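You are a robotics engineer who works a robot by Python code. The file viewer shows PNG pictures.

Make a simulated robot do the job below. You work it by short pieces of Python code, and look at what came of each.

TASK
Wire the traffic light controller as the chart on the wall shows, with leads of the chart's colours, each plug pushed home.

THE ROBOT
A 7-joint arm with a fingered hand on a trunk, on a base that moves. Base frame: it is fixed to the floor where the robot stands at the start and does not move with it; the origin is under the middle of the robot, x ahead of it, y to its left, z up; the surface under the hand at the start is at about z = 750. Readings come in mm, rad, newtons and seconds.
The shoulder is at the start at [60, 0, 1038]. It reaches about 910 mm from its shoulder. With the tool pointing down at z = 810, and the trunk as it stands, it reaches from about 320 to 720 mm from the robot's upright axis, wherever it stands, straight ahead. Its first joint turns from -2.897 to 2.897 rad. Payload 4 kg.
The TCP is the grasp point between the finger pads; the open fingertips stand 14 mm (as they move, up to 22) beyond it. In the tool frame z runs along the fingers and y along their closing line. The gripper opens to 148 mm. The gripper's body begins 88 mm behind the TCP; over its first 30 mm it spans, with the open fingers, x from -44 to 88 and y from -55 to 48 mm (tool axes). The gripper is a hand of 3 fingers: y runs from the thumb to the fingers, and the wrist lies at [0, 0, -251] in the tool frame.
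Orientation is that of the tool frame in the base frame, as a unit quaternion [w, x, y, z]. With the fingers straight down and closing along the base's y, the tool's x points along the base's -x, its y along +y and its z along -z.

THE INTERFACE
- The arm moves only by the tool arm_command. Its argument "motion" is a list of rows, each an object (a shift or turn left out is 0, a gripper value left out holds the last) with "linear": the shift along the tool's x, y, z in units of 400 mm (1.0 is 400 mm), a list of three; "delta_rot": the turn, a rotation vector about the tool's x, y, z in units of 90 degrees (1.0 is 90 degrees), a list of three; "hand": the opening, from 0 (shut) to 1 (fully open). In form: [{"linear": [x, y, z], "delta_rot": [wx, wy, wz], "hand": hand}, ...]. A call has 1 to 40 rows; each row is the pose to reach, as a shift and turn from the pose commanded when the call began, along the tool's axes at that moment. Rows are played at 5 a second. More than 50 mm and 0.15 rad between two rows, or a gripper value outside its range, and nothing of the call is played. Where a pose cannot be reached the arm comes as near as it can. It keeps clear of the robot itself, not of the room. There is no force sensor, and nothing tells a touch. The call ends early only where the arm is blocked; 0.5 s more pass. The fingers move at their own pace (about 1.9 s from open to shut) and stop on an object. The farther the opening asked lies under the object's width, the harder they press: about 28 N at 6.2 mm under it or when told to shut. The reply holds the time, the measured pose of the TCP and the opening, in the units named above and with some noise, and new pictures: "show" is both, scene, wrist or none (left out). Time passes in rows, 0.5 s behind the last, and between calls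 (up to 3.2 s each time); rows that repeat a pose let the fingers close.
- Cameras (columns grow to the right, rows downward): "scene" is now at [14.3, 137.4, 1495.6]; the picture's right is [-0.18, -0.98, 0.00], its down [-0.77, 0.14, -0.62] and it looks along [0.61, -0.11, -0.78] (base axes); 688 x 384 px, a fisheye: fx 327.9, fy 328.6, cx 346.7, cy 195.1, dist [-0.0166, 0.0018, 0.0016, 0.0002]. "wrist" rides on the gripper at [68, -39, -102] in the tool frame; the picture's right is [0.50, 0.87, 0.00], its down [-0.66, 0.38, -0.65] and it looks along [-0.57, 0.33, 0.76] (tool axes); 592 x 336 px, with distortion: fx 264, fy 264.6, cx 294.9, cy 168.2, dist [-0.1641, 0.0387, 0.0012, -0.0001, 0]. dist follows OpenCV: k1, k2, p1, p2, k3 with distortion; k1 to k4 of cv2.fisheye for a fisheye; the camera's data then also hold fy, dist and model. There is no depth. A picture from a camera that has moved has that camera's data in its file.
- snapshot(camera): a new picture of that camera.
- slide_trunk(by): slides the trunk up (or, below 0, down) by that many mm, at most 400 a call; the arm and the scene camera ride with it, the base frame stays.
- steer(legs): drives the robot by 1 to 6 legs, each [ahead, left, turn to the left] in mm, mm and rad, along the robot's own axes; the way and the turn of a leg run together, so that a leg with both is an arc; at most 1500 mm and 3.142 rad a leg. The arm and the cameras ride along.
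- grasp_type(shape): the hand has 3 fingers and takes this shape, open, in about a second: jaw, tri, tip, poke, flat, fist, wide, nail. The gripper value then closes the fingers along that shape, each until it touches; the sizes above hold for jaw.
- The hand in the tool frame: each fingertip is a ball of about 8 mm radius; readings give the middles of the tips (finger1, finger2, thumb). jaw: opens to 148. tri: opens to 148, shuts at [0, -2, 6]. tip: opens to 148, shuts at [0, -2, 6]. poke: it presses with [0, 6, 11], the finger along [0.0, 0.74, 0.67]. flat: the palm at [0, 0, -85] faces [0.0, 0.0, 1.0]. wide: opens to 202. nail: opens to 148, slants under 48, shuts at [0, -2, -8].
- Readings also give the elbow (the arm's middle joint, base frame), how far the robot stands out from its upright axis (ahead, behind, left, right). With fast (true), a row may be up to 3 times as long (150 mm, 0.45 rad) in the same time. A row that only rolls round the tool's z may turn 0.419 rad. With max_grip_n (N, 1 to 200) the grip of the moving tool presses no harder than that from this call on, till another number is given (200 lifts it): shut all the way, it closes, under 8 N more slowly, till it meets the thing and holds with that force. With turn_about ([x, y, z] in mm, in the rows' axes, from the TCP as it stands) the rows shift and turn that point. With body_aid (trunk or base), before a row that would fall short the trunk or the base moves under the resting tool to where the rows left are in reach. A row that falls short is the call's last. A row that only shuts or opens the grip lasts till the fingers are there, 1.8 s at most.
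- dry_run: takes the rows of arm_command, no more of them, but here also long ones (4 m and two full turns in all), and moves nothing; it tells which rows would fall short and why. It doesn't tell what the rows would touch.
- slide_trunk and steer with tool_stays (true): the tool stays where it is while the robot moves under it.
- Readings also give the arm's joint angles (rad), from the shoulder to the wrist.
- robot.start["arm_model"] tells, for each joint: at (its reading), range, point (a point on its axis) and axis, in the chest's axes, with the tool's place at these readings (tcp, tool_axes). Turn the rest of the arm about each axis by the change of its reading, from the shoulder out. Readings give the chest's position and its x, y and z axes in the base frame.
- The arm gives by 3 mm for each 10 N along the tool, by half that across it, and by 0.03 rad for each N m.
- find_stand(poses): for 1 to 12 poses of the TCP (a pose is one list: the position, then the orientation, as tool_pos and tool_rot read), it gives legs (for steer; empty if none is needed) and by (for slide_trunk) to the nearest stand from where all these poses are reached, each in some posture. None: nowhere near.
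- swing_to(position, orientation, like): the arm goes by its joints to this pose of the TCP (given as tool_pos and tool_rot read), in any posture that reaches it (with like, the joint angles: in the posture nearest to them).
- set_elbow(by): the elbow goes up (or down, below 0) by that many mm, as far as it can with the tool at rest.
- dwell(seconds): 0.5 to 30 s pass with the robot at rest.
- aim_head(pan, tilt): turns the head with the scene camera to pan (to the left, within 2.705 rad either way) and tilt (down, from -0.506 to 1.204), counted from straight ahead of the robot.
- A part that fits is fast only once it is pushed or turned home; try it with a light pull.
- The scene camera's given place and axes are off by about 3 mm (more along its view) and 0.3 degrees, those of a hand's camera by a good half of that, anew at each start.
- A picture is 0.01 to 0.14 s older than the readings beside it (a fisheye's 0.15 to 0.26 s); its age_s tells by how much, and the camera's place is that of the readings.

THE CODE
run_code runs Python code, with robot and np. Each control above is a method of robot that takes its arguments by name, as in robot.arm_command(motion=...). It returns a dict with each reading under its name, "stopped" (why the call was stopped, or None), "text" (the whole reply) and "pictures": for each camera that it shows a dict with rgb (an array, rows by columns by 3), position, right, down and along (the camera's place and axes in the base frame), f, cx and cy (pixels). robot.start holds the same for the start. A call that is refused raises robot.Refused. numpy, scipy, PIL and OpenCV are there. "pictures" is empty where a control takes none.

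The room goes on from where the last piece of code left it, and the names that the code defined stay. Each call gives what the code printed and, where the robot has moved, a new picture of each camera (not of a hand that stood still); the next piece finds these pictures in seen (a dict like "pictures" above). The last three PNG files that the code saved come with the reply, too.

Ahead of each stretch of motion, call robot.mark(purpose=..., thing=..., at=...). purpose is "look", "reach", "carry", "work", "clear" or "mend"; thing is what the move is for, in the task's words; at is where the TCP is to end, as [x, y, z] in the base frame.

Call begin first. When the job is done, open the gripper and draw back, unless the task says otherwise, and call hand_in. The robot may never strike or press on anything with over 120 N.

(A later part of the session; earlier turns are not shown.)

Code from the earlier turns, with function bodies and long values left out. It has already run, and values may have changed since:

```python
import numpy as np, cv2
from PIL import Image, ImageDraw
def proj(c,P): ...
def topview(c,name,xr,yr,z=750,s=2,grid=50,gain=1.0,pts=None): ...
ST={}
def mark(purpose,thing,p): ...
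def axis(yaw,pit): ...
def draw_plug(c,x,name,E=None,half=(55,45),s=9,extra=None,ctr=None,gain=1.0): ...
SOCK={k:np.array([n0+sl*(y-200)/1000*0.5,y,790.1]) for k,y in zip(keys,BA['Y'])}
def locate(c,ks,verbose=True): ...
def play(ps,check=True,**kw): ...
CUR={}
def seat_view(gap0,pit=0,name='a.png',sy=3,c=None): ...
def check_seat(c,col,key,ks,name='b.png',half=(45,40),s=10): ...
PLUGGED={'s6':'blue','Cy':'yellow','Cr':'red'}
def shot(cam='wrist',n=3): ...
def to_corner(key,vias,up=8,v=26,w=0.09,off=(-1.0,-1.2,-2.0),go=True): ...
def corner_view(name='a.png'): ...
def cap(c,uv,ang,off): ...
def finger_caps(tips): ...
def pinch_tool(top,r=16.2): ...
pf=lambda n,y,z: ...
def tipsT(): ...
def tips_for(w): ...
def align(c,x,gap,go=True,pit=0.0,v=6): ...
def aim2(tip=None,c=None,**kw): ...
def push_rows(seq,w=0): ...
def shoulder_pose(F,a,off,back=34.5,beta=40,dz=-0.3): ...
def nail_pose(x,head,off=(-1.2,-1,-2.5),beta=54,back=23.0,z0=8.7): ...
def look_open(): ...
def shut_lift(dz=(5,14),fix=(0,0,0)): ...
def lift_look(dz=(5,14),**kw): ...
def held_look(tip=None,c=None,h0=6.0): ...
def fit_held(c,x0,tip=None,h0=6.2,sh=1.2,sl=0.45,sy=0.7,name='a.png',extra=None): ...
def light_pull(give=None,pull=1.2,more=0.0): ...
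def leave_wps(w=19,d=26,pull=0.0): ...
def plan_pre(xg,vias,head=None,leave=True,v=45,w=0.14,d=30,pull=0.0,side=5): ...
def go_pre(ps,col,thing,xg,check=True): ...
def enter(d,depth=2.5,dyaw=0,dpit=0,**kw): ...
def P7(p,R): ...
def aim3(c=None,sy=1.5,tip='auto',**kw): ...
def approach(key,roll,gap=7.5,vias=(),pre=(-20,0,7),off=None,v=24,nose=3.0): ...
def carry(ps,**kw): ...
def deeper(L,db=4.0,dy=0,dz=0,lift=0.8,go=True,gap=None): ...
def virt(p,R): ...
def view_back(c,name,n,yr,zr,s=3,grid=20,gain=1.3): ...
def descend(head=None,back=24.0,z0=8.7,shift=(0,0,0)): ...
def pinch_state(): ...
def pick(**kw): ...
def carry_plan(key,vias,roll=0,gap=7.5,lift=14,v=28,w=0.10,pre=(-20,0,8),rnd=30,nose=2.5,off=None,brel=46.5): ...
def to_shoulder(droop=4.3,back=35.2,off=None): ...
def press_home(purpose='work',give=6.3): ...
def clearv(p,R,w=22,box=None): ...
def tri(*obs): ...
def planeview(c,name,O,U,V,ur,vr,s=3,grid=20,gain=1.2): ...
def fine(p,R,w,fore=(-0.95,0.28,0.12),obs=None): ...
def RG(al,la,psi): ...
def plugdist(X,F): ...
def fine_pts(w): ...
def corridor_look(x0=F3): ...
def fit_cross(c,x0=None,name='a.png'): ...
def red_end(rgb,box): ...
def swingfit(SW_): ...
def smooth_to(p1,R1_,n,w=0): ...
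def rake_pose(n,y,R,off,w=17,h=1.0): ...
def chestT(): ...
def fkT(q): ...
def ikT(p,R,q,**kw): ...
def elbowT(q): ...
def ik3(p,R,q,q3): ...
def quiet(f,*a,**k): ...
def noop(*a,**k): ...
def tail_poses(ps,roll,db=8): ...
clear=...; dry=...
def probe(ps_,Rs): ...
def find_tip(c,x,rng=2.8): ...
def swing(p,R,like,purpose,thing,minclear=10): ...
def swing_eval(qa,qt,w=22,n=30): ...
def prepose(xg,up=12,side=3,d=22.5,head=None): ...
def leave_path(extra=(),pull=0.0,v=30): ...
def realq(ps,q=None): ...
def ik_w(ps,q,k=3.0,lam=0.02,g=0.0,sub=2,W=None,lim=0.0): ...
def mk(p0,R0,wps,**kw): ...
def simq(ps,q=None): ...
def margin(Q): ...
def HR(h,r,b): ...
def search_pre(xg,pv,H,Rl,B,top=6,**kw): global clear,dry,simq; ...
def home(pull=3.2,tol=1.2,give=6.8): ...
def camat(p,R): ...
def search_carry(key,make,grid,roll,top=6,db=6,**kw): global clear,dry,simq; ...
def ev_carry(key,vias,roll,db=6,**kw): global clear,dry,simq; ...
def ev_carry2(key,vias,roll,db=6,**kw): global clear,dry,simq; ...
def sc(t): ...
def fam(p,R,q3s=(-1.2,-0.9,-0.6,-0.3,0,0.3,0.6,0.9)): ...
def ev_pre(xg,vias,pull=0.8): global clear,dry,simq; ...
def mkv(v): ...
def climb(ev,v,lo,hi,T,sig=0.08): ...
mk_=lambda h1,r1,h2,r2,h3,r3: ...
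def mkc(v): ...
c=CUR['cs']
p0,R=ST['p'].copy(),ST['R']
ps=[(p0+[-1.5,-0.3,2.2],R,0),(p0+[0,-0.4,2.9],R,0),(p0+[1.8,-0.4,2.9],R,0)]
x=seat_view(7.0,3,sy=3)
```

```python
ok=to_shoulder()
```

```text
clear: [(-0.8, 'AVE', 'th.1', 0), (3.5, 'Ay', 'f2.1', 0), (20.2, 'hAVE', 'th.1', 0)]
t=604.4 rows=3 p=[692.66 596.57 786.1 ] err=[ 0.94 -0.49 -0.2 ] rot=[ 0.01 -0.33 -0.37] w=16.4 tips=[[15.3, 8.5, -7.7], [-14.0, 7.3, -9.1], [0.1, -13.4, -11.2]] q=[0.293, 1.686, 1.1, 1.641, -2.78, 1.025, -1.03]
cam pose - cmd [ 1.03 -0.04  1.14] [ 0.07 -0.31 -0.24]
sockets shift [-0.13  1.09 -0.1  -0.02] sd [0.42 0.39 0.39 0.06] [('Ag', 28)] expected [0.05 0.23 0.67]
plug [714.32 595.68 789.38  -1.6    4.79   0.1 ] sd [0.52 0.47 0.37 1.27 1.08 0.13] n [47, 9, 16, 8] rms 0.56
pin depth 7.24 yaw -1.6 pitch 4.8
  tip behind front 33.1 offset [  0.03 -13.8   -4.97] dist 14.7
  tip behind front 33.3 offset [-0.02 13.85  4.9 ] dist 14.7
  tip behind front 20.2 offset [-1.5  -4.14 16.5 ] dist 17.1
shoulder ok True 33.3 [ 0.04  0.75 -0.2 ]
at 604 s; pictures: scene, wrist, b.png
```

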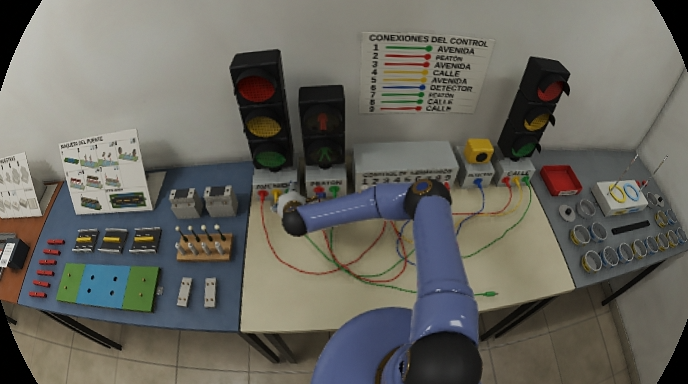

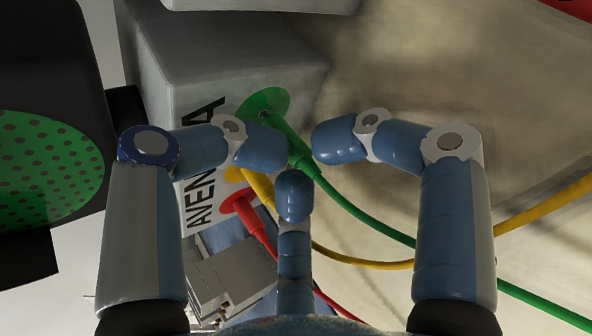

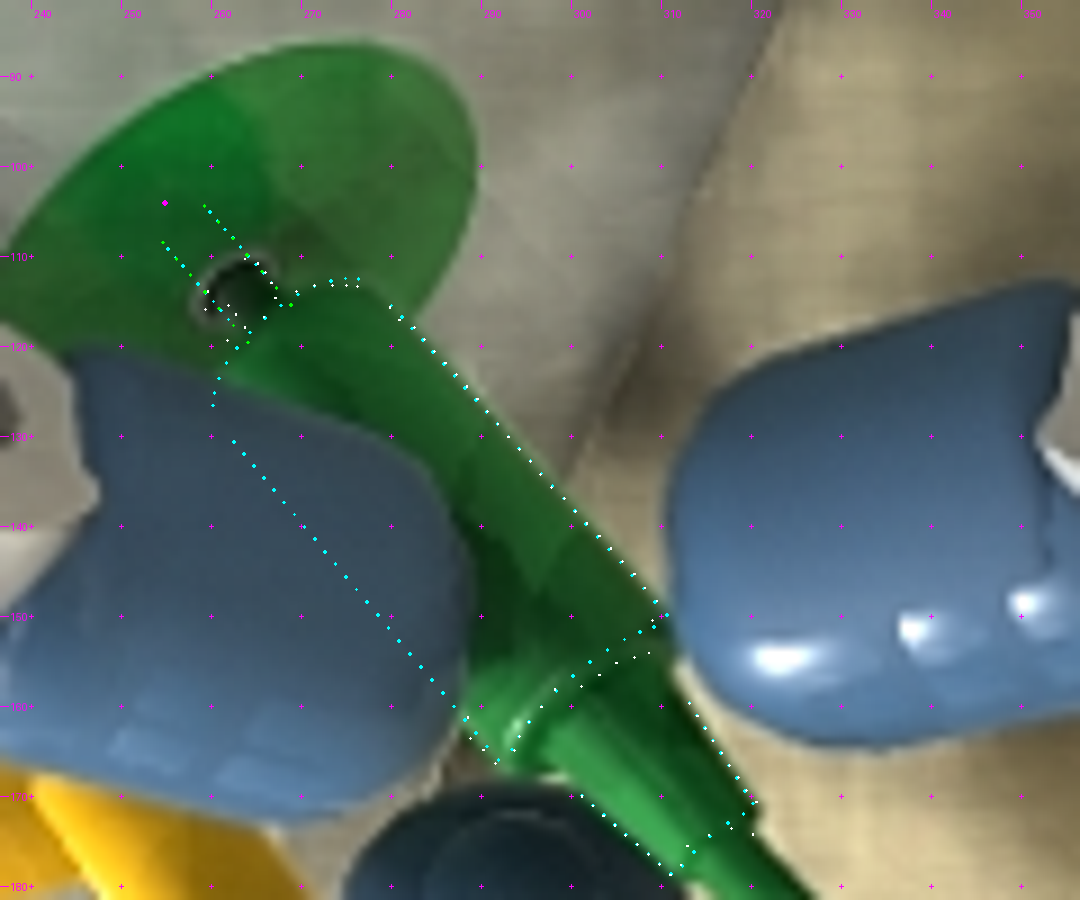

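```python
x=press_home2(give=6.8,rise=1.5); _=check_seat(CUR['cs'],'green','Ag',['Ag'],name='c.png',half=(45,45),s=11)
```

```text
back 33.3 off [ 0.04  0.75 -0.2 ] gap 6.7 push [14.21 -0.51  3.01]
t=606.3 rows=7 p=[698.38 596.64 790.3 ] err=[-5.99  0.71  1.28] rot=[ 0.03 -0.14  0.12] w=12.4 tips=[[10.4, 8.1, -9.1], [-9.0, 6.6, -9.3], [0.1, -13.4, -11.2]] q=[0.286, 1.674, 1.096, 1.616, -2.761, 0.995, -1.042]
cam pose - cmd [-6.1   0.05 -0.43] [ 0.06 -0.18  0.1 ]
sockets shift [-1.01 -0.15 -1.34  0.01] sd [0.4  0.4  0.42 0.06] [('Ag', 26)] expected [-0.05 -0.33 -0.85]
plug [719.66 594.48 789.2   -1.29  -0.05   0.1 ] sd [0.41 0.43 0.36 0.96 0.75 0.16] n [35, 10, 12, 0] rms 0.54
pin depth 13.5 yaw -1.3 pitch -0.0
  tip behind front 33.3 offset [-0.21 -9.15 -3.89] dist 9.9
  tip behind front 33.0 offset [0.21 9.14 2.71] dist 9.5
  tip behind front 21.3 offset [-0.07 -3.89 16.13] dist 16.6
give -6.0
sockets shift [-1.01 -0.15 -1.34  0.01] sd [0.4  0.4  0.42 0.06] [('Ag', 26)] expected [-0.05 -0.33 -0.85]
plug [719.88 594.62 789.05  -1.88   0.37   0.12] sd [0.3  0.28 0.24 0.88 0.66 0.15] n [35, 10, 12, 0] rms 0.56
Ag gap to the face 0.28
at 606 s; pictures: scene, wrist, a.png, c.png
```

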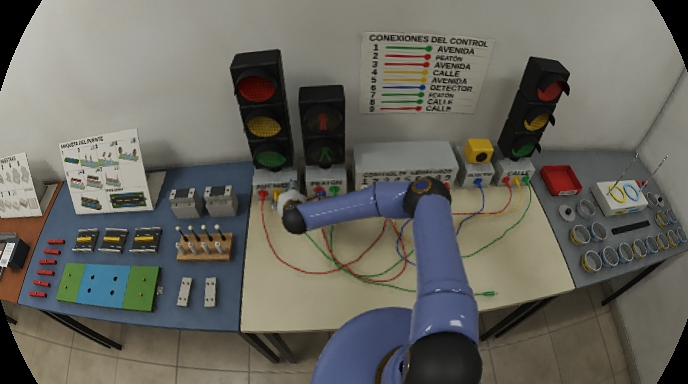

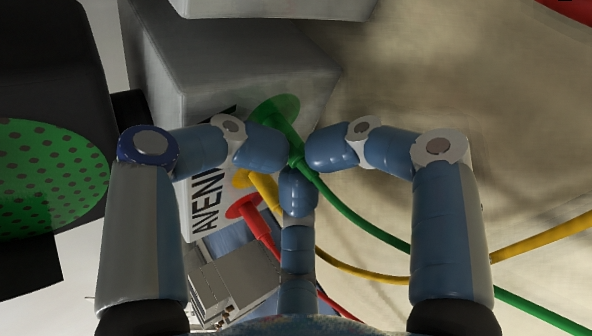

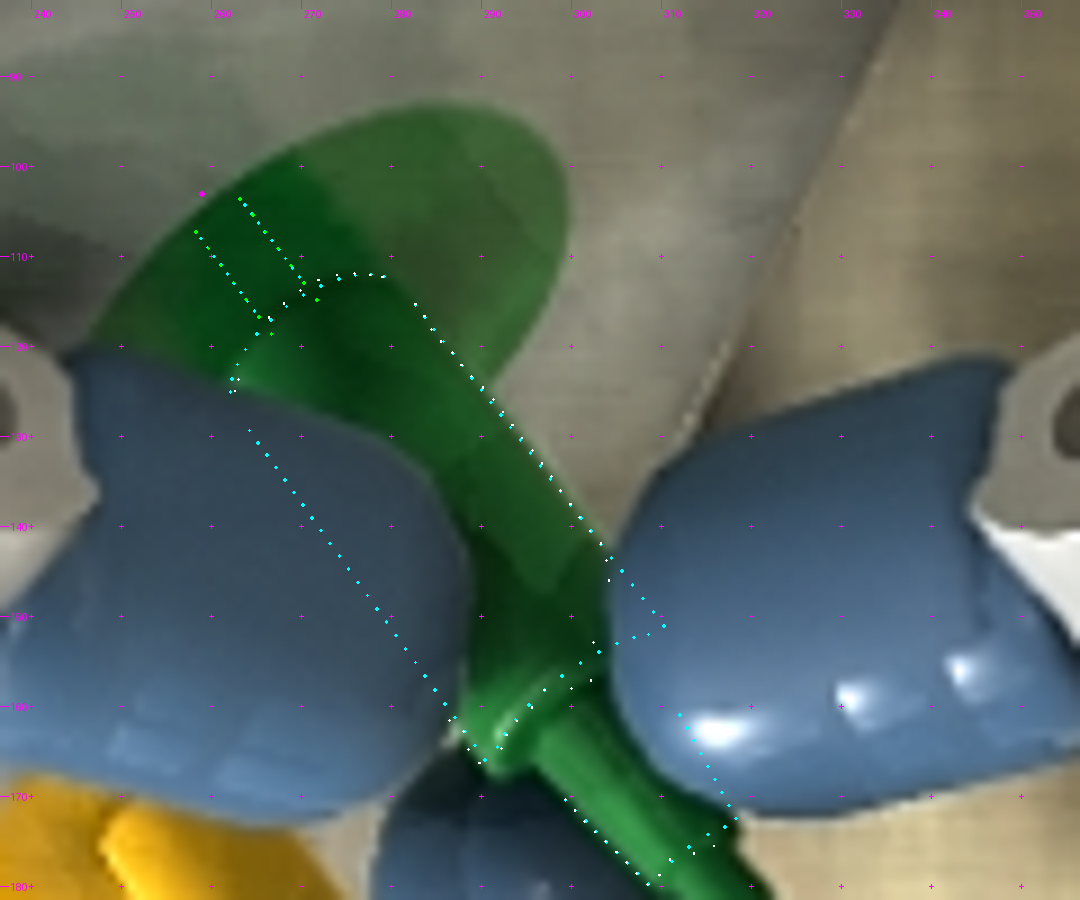

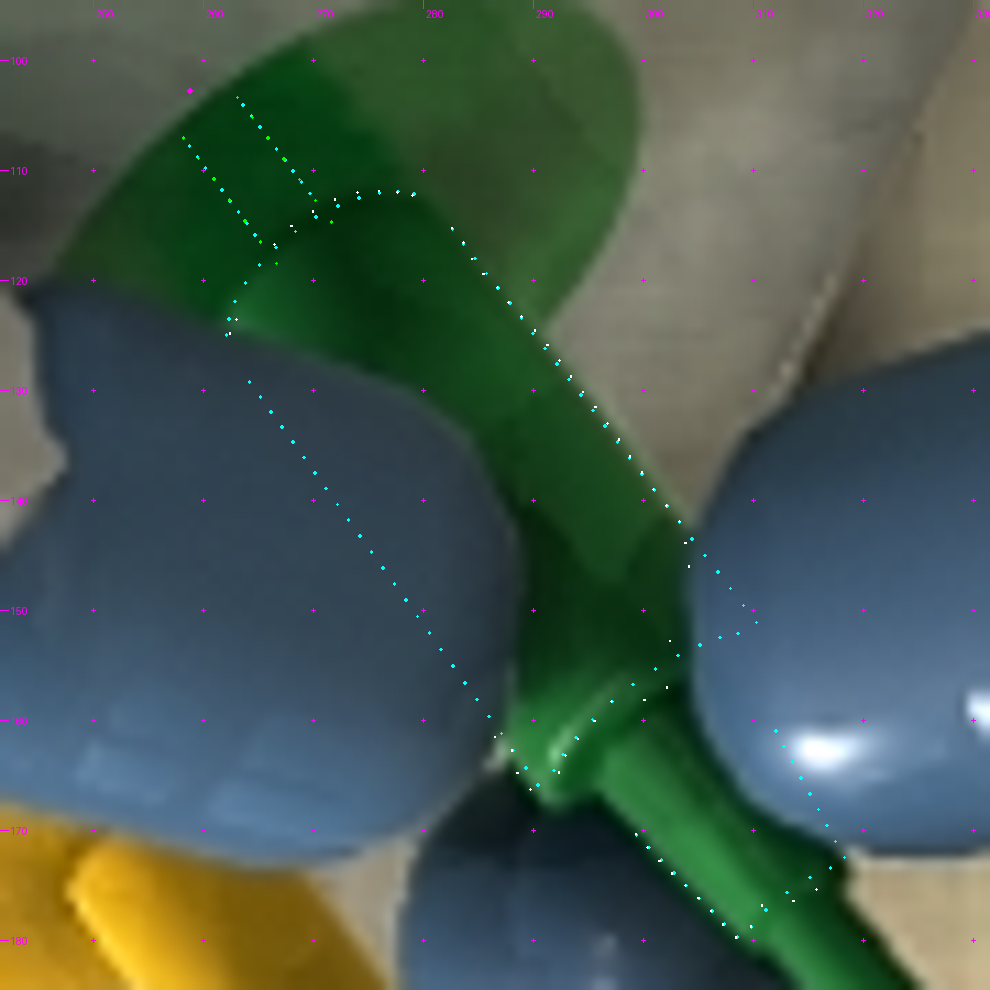

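```python
x=light_pull(give=-CUR['give']-0.7,pull=3.2,more=1.0); _=check_seat(CUR['cs'],'green','Ag',['Ag'],name='a.png',half=(45,45),s=9)
cs=shot('scene'); topview(cs,'t.png',(270,760),(-320,780),z=754,s=1.4); topview(cs,'u.png',(270,470),(-100,160),z=756,s=4.5)
```

```text
t=607.6 rows=4 p=[696.22 594.68 789.7 ] err=[ 0.39 -0.99 -0.25] rot=[ 0.01 -0.28 -0.19] w=9.7 tips=[[9.8, 5.8, -7.9], [-8.4, 5.2, -7.3], [-0.4, -14.3, -9.3]] q=[0.29, 1.67, 1.093, 1.632, -2.766, 1.007, -1.03]
cam pose - cmd [ 1.9   0.67 -0.7 ] [ 0.04 -0.26  0.09]
sockets shift [ 0.6   0.69 -0.73 -0.01] sd [0.41 0.41 0.42 0.06] [('Ag', 26)] expected [ 0.75  0.83 -0.23]
plug [721.87 595.36 789.74  -1.32   0.02   0.1 ] sd [0.42 0.43 0.36 0.96 0.68 0.15] n [34, 10, 10, 0] rms 0.49
pin depth 14.1 yaw -1.3 pitch 0.0
  tip behind front 33.7 offset [-0.21 -9.4  -2.62] dist 9.8
  tip behind front 33.3 offset [0.18 8.08 2.48] dist 8.5
  tip behind front 22.1 offset [-0.09 -3.81 15.91] dist 16.4
sockets shift [ 0.6   0.69 -0.73 -0.01] sd [0.41 0.41 0.42 0.06] [('Ag', 26)] expected [ 0.75  0.83 -0.23]
plug [722.06 595.48 789.62  -1.76   0.31   0.11] sd [0.3  0.28 0.24 0.88 0.6  0.14] n [34, 10, 10, 0] rms 0.51
Ag gap to the face -0.28
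at 608 s; pictures: scene, wrist, a.png, t.png, u.png
```

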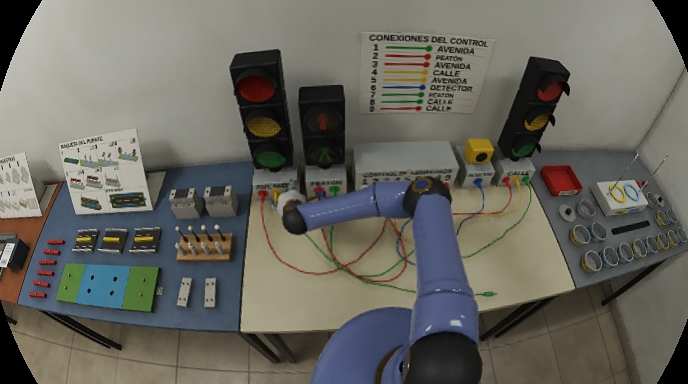

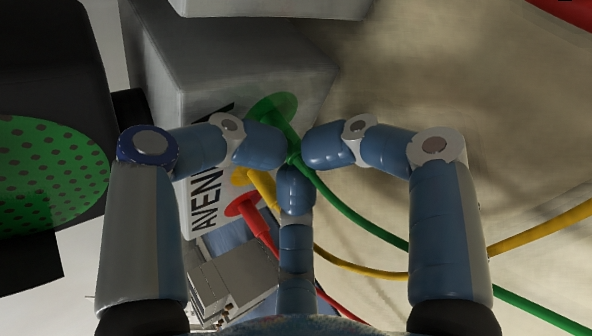

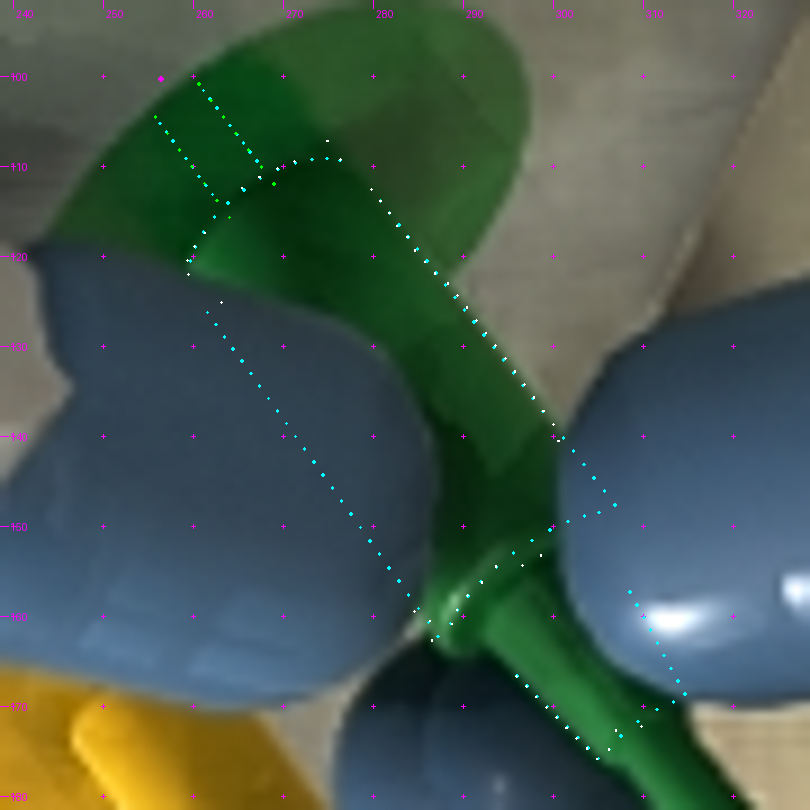

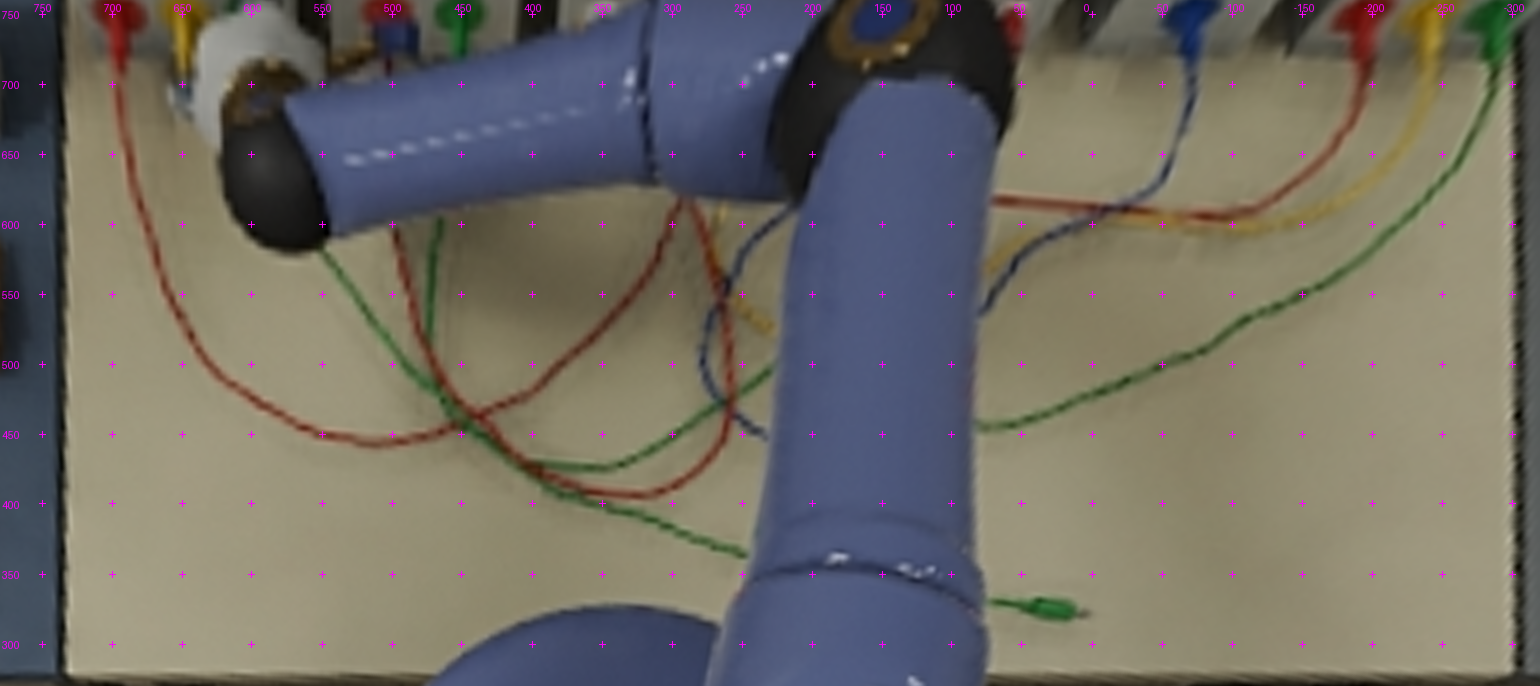

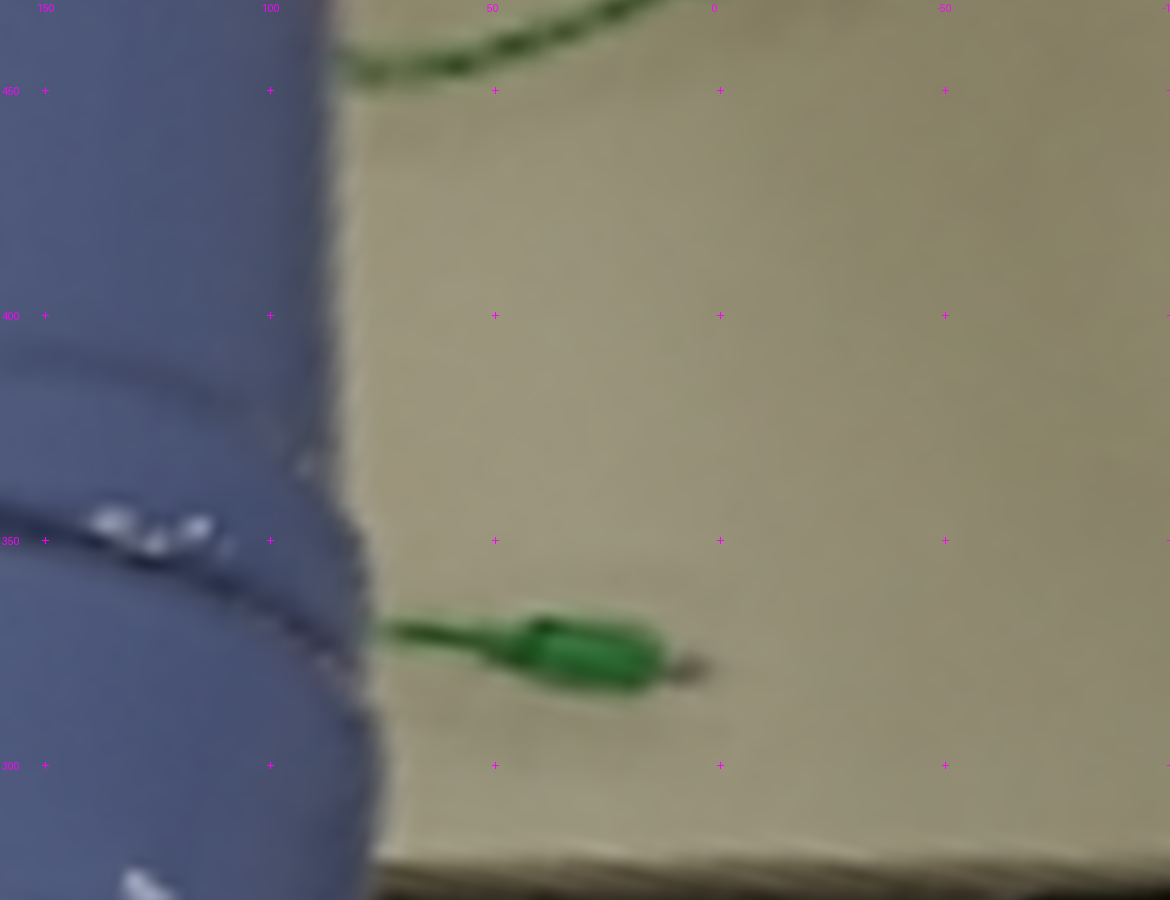

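```python
xg=np.array([323.,15.,756.1,-98.,0.])
def mkv3(v): return [((v[0],v[1],v[2]),(v[3],v[4],v[5])),((v[6],v[7],v[8]),(v[9],v[10],v[11]))]
lo3=np.array([560,440,855,-35,-20,45, 430,90,835,-95,-25,45.]); hi3=np.array([640,570,900,5,20,70, 560,300,900,-40,15,70.])
def evf(v):
    r=ev_pre(xg,mkv3(v)); return (r[0]-0.15*max(0,r[4][2]-0.5),)+r[1:]
v0=np.array([600,520,870,-15,0,52, 480,180,870,-70,-10,58.]); print(evf(v0))
b,v=climb(evf,v0,lo3,hi3,45,sig=0.15); print(b,v.round().tolist())
```

```text
(0.01811202786996976, 23, 0.23, 0.18, [1.49, 1.45, 0.86, 2.26, -2.29, 1.51, -0.45])
(0.05802464913169902, 25, 0.23, 0.1, [1.35, 1.31, 0.73, 2.26, -2.22, 1.35, -0.32]) [627.0, 440.0, 855.0, 5.0, 6.0, 52.0, 445.0, 157.0, 843.0, -76.0, -13.0, 56.0]
at 608 s; pictures: none, as the robot has not moved
```

```python
ps=plan_pre(xg,[((615,470,862),HR(0,5,52),0),((450,160,848),HR(-76,-12,56),0)],leave=True,pull=0.8)
pg,Rg=nail_pose(xg,xg[3]); dry(ps+[(pg+[0,0,12],Rg,22),(pg-[0,0,3],Rg,22)]); print(simq(ps)[-1].round(2)); clear(ps[:CUR['nl']],skip=('Ag',))
```

```text
clear: [(29.0, 'table', 'f1.1', 18), (37.4, 'AVE', 'th.0', 0), (37.5, 'PEA', 'th.1', 0), (40.7, 'Pr', 'f1.1', 0)]
24 rows; every row is in reach
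fingertips at the last pose, as now bent (base frame): [[312.0, -60.0, 790.0], [328.0, -70.0, 791.0], [313.0, -79.0, 803.0]]
q range [ 0.29  1.26  0.82  1.64 -2.76  1.   -1.23  0.  ] [ 1.4   1.67  1.14  2.33 -1.83  1.56 -0.34  0.  ]
26 rows; every row is in reach
fingertips at the last pose, as now bent (base frame): [[310.0, -74.0, 760.0], [326.0, -84.0, 761.0], [311.0, -93.0, 772.0]]
[ 1.4   1.29  0.82  2.33 -2.18  1.43 -0.34  0.  ]
clear: [(5.5, 'AVE', 'th.1', 1), (6.5, 'Ay', 'f2.1', 0), (26.3, 'hAVE', 'th.1', 1), (35.1, 'PEA', 'th.1', 1)]
at 608 s; pictures: scene, wrist
```

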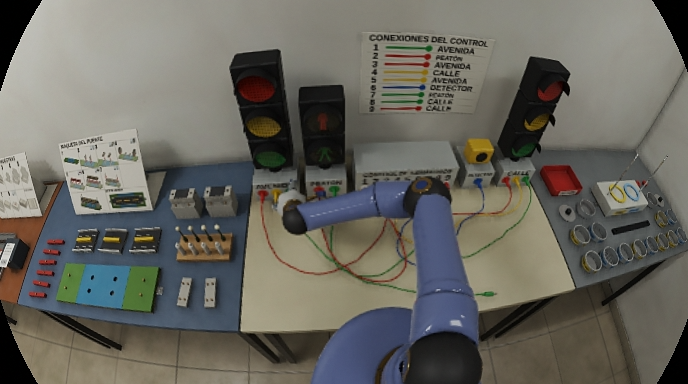

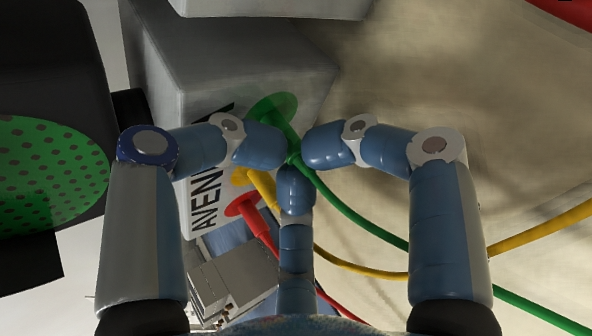

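```python
k=CUR['nl']; mark('clear',CUR['thing'],ps[k-1][0]); play(ps[:k]); PLUGGED['Ag']='green'; rest=ps[k:]
cA=shot()
_=check_seat(cA,'green','Ag',['Ag'],name='a.png')
_=check_seat(cA,'yellow','Ay',['Ay'],name='b.png',half=(35,30),s=13)
_=check_seat(cA,'red','Ar',['Ar'],name='c.png',half=(35,30),s=13)
```

```text
t=609.1 rows=5 p=[682.06 586.83 809.3 ] err=[-1.89 -0.8   0.26] rot=[-0.18 -0.07 -0.15] w=21.4 tips=[[17.6, 10.8, -7.2], [-16.2, 8.8, -8.0], [0.0, -18.9, -8.1]] q=[0.328, 1.614, 1.096, 1.731, -2.731, 1.044, -1.026]
cam pose - cmd [-0.7   0.19  0.58] [-0.1  -0.04  0.06]
sockets shift [-0.5   1.9  -0.71 -0.01] sd [0.35 0.36 0.37 0.05] [('Ag', 33)] expected [0.6  0.49 0.16]
plug [720.95 596.76 789.63  -1.7    1.49   0.05] sd [0.31 0.26 0.25 0.75 0.72 0.09] n [62, 10, 13, 0] rms 0.48
Ag gap to the face -0.27
sockets shift [-0.13  2.69 -0.89 -0.03] sd [0.38 0.67 0.46 0.06] [('Ay', 23)] expected [0.6  0.49 0.16]
plug [727.88 642.38 789.17   0.02   1.49   0.05] sd [0.65 0.32 0.28 1.3  1.01 0.11] n [28, 0, 5, 0] rms 0.34
Ay gap to the face -6.88
sockets shift [-0.59  1.94 -0.57 -0.01] sd [0.33 0.69 0.34 0.05] [('Ar', 44)] expected [0.6  0.49 0.16]
plug [725.87 686.82 789.74  -0.5    0.79   0.15] sd [0.29 0.32 0.21 1.33 0.79 0.09] n [67, 13, 4, 0] rms 0.72
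Ar gap to the face -5.37
at 609 s; pictures: scene, wrist, a.png, b.png, c.png
```

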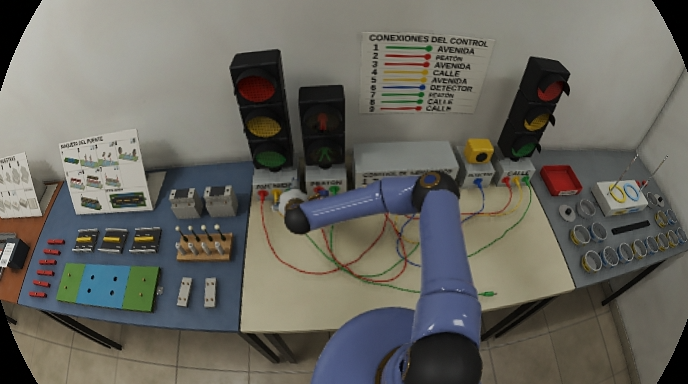

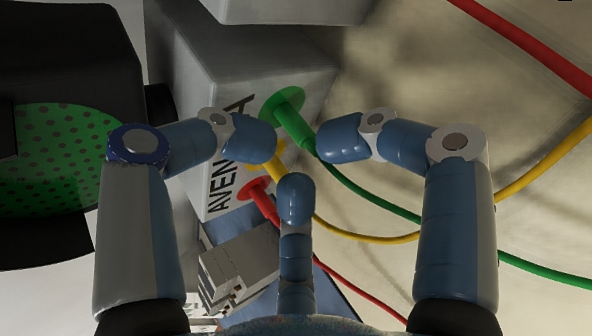

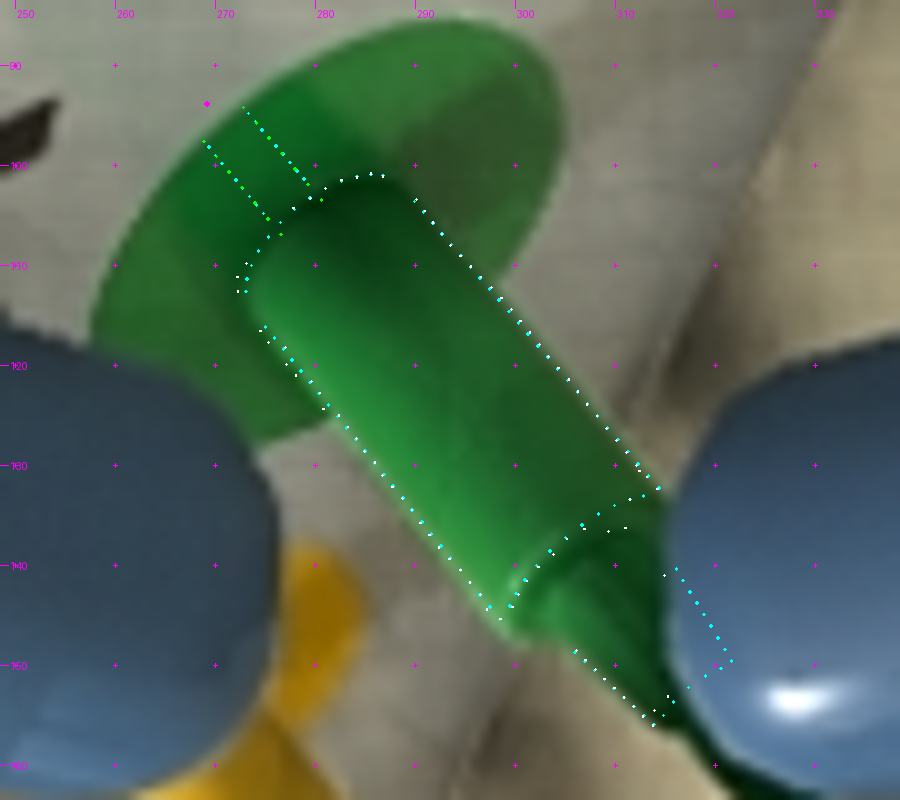

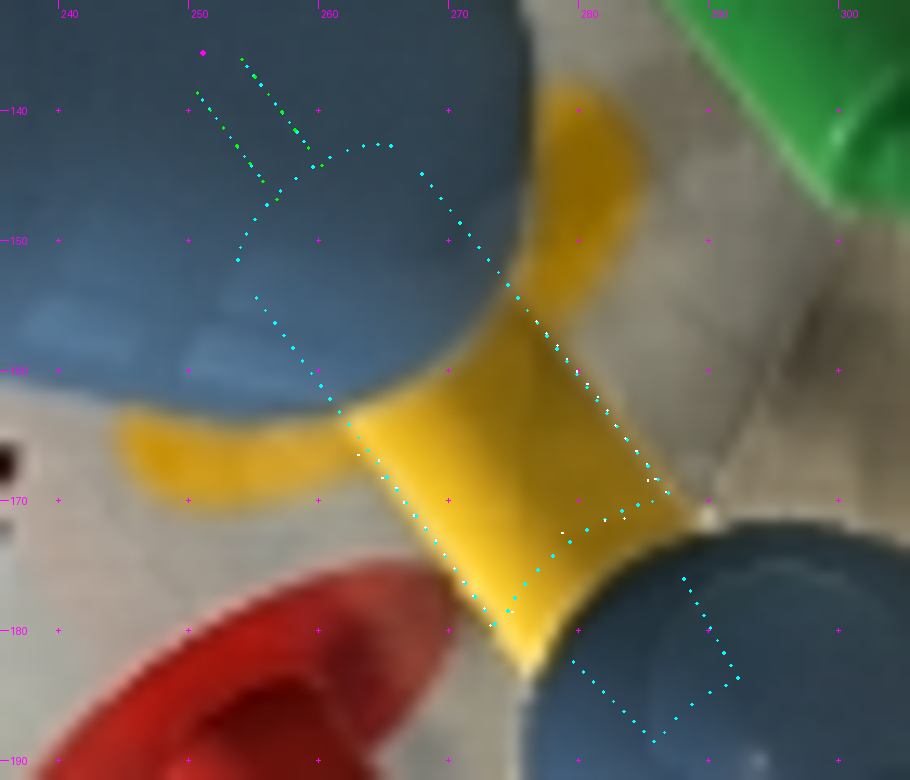

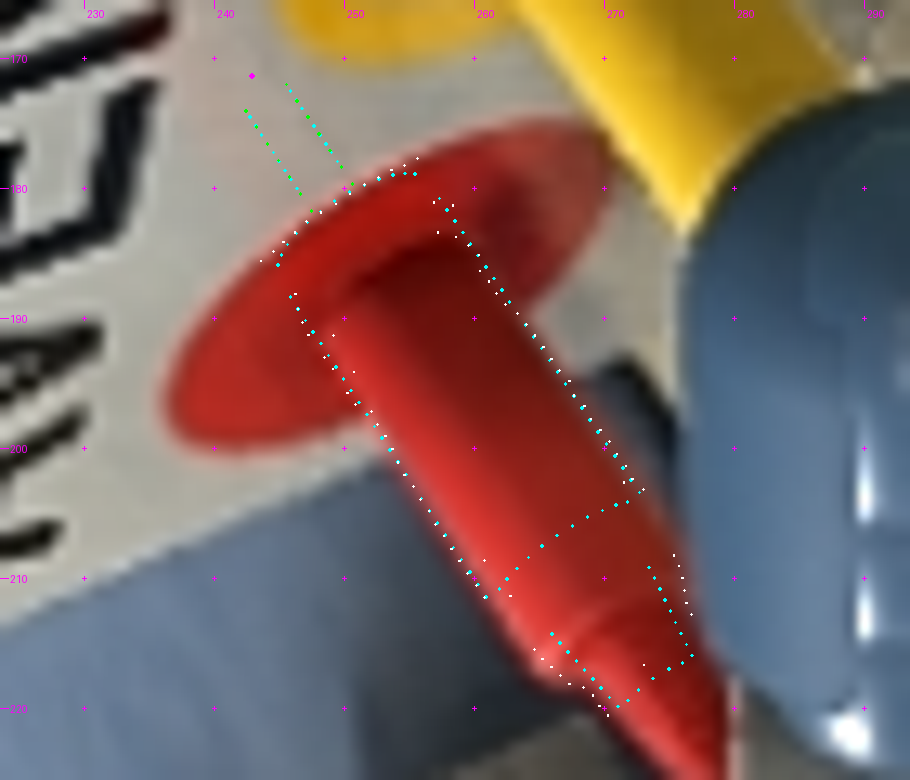

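```python
def flush_overlay(c,keys,ks,name,ctr,half=(45,45),s=11,gain=1.3,gap=0.0):
    tS=locate(c,ks); u0,v0=int(ctr[0]-half[0]),int(ctr[1]-half[1])
    im=Image.fromarray(np.clip(c['rgb'][max(v0,0):v0+2*half[1],max(u0,0):u0+2*half[0]]*gain,0,255).astype(np.uint8)); im=im.resize((im.width*s,im.height*s),Image.BICUBIC); D=ImageDraw.Draw(im); u0,v0=max(u0,0),max(v0,0)
    th=np.linspace(0,2*np.pi,40)
    for k in keys:
        S=SOCK[k]+tS-[gap,0,0]; a=axis(0,1.3)
        for t,r,col in ((0,6,'cyan'),(28,6,'cyan'),(38,2.8,'white')):
            for u,v in proj(c,S-a*t+r*np.c_[0*th,np.cos(th),np.sin(th)]): x_,y_=(u-u0+0.5)*s,(v-v0+0.5)*s; D.ellipse([x_-1,y_-1,x_+1,y_+1],fill=col)
    im.save(name)
flush_overlay(CUR['ca'],['Ay','Ar'],['Ag','Ar'],'a.png',(260,208),half=(45,48))
flush_overlay(CUR['cs'],['Ay','Ar'],['Ag','Ar'],'b.png',(260,208),half=(45,48))
```

```text
sockets shift [-2.51 -0.25  0.37 -0.05] sd [0.08 0.17 0.11 0.04] [('Ag', 27), ('Ar', 43)] expected [-0.9  -0.78 -0.35]
sockets shift [ 0.19  0.3  -0.29 -0.03] sd [0.09 0.16 0.1  0.04] [('Ag', 26), ('Ar', 43)] expected [ 0.75  0.83 -0.23]
at 609 s; pictures: a.png, b.png
```

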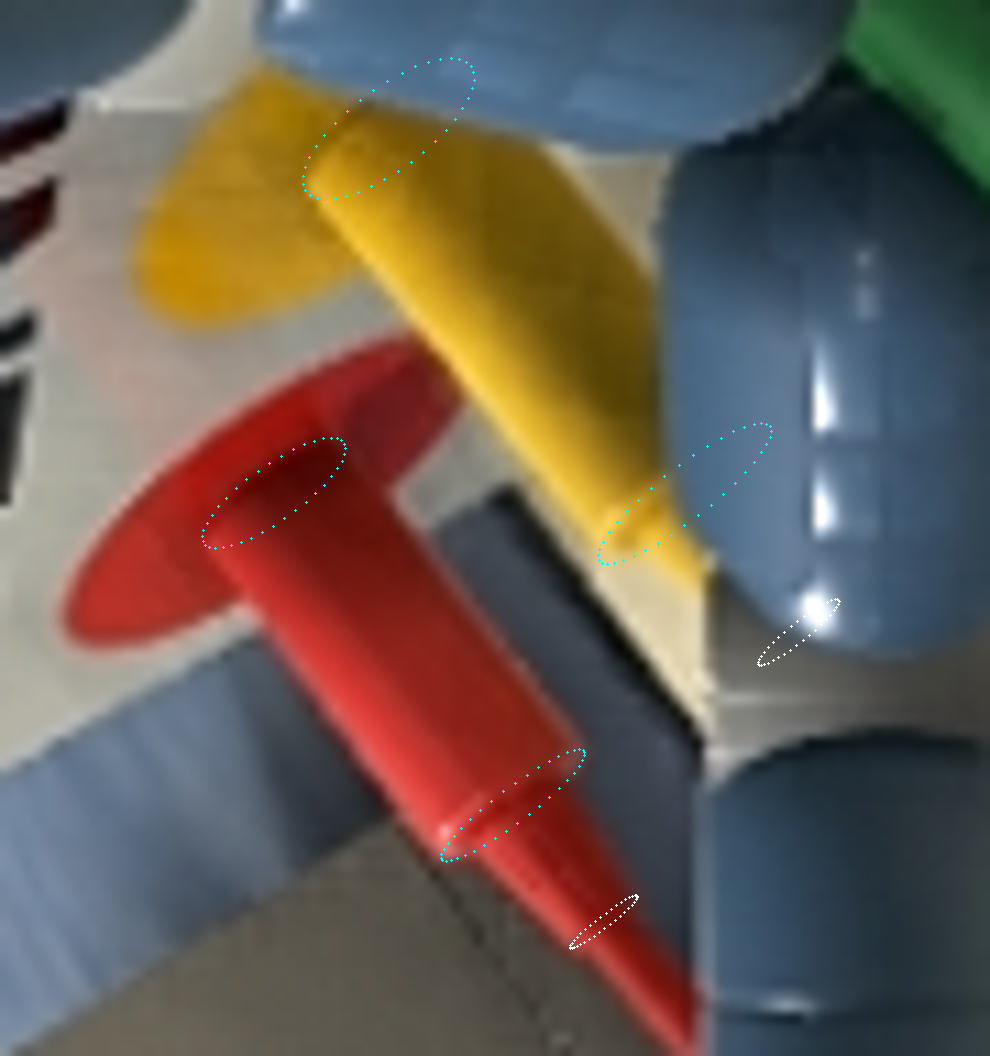

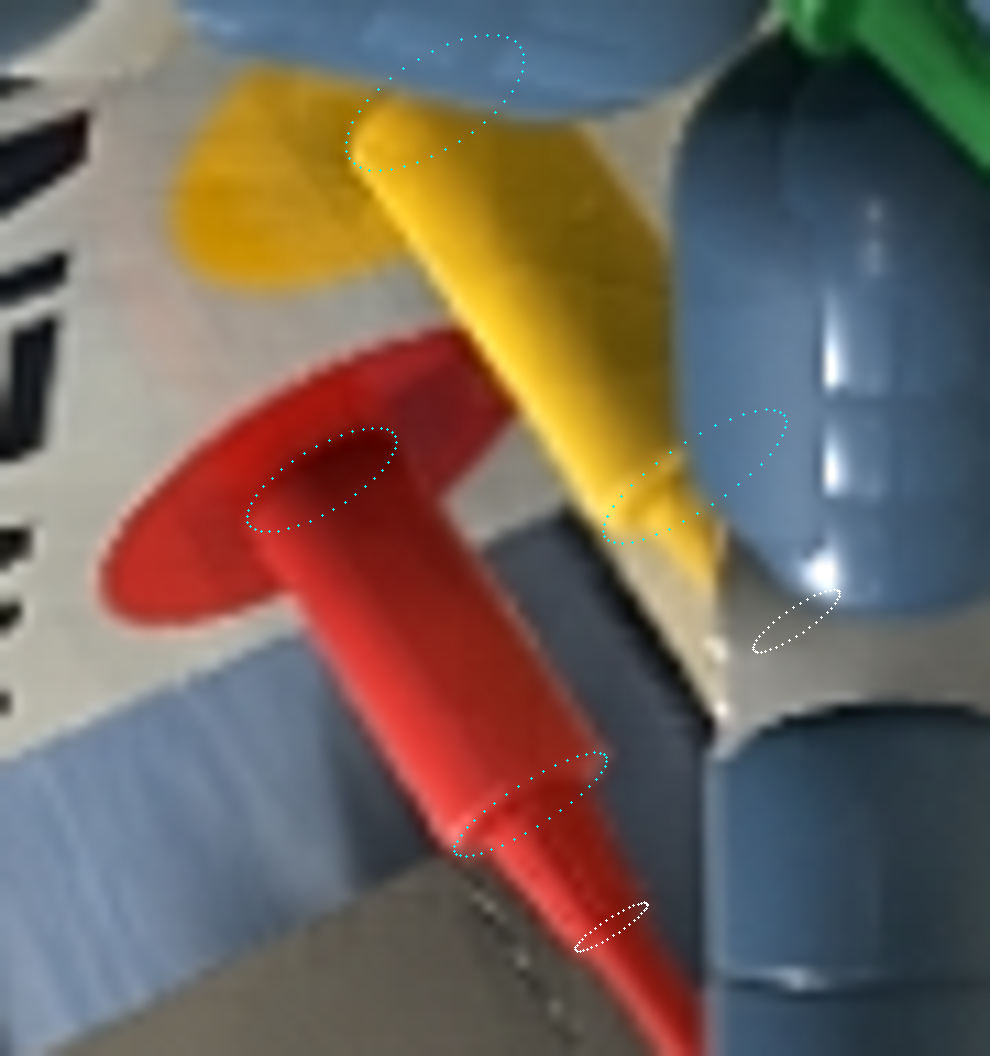

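```python
CUR['nl']=0
_=go_pre(rest,'green','green lead for socket 1 / AVENIDA green',xg)
```

```text
t=613.3 rows=19 p=[322.26  40.42 787.4 ] err=[-0.22  0.7   0.59] rot=[ 0.04  0.26 -0.33] w=21.5 tips=[[17.6, 10.8, -7.2], [-16.2, 8.8, -8.0], [0.0, -18.9, -8.1]] q=[1.403, 1.292, 0.824, 2.334, -2.178, 1.429, -0.34]
cam pose - cmd [ 0.13 -0.42 -0.33] [ 0.09 -0.04 -0.17]
plug [322.68  15.68 755.65 -97.95  -0.02   0.1 ] sd [0.19 0.22 0.4  0.46 0.69 0.09] n [44, 13, 0, 18] rms 0.25
at 613 s; pictures: scene, wrist, a.png
```

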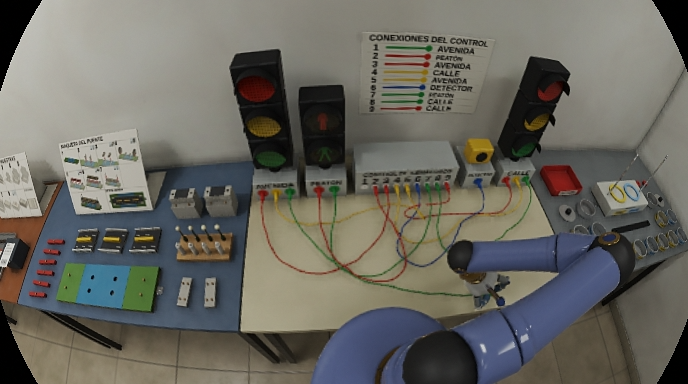

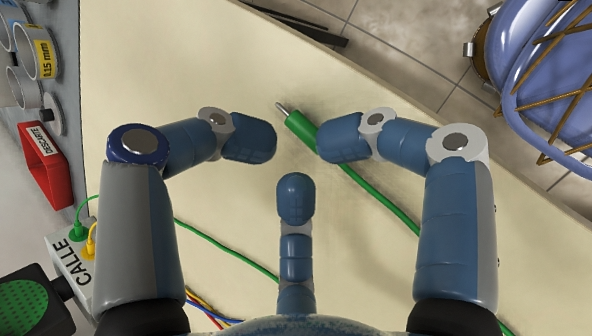

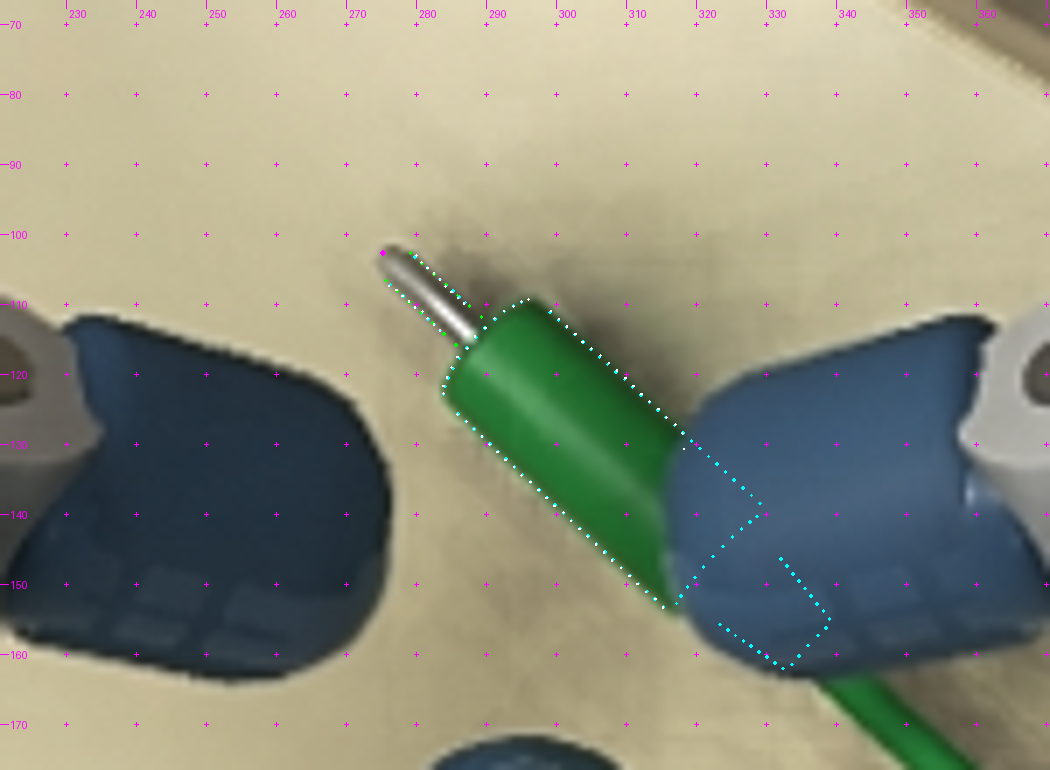

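```python
cs=shot('scene',6); im=np.clip(cs['rgb'],0,255).astype(np.uint8)
Image.fromarray(im[25:120,352:502]).resize((1200,760),Image.LANCZOS).save('c.png')
Image.fromarray(im[160:310,240:550]).resize((1550,750),Image.LANCZOS).save('t.png')
```

```text
at 613 s; pictures: c.png, t.png
```

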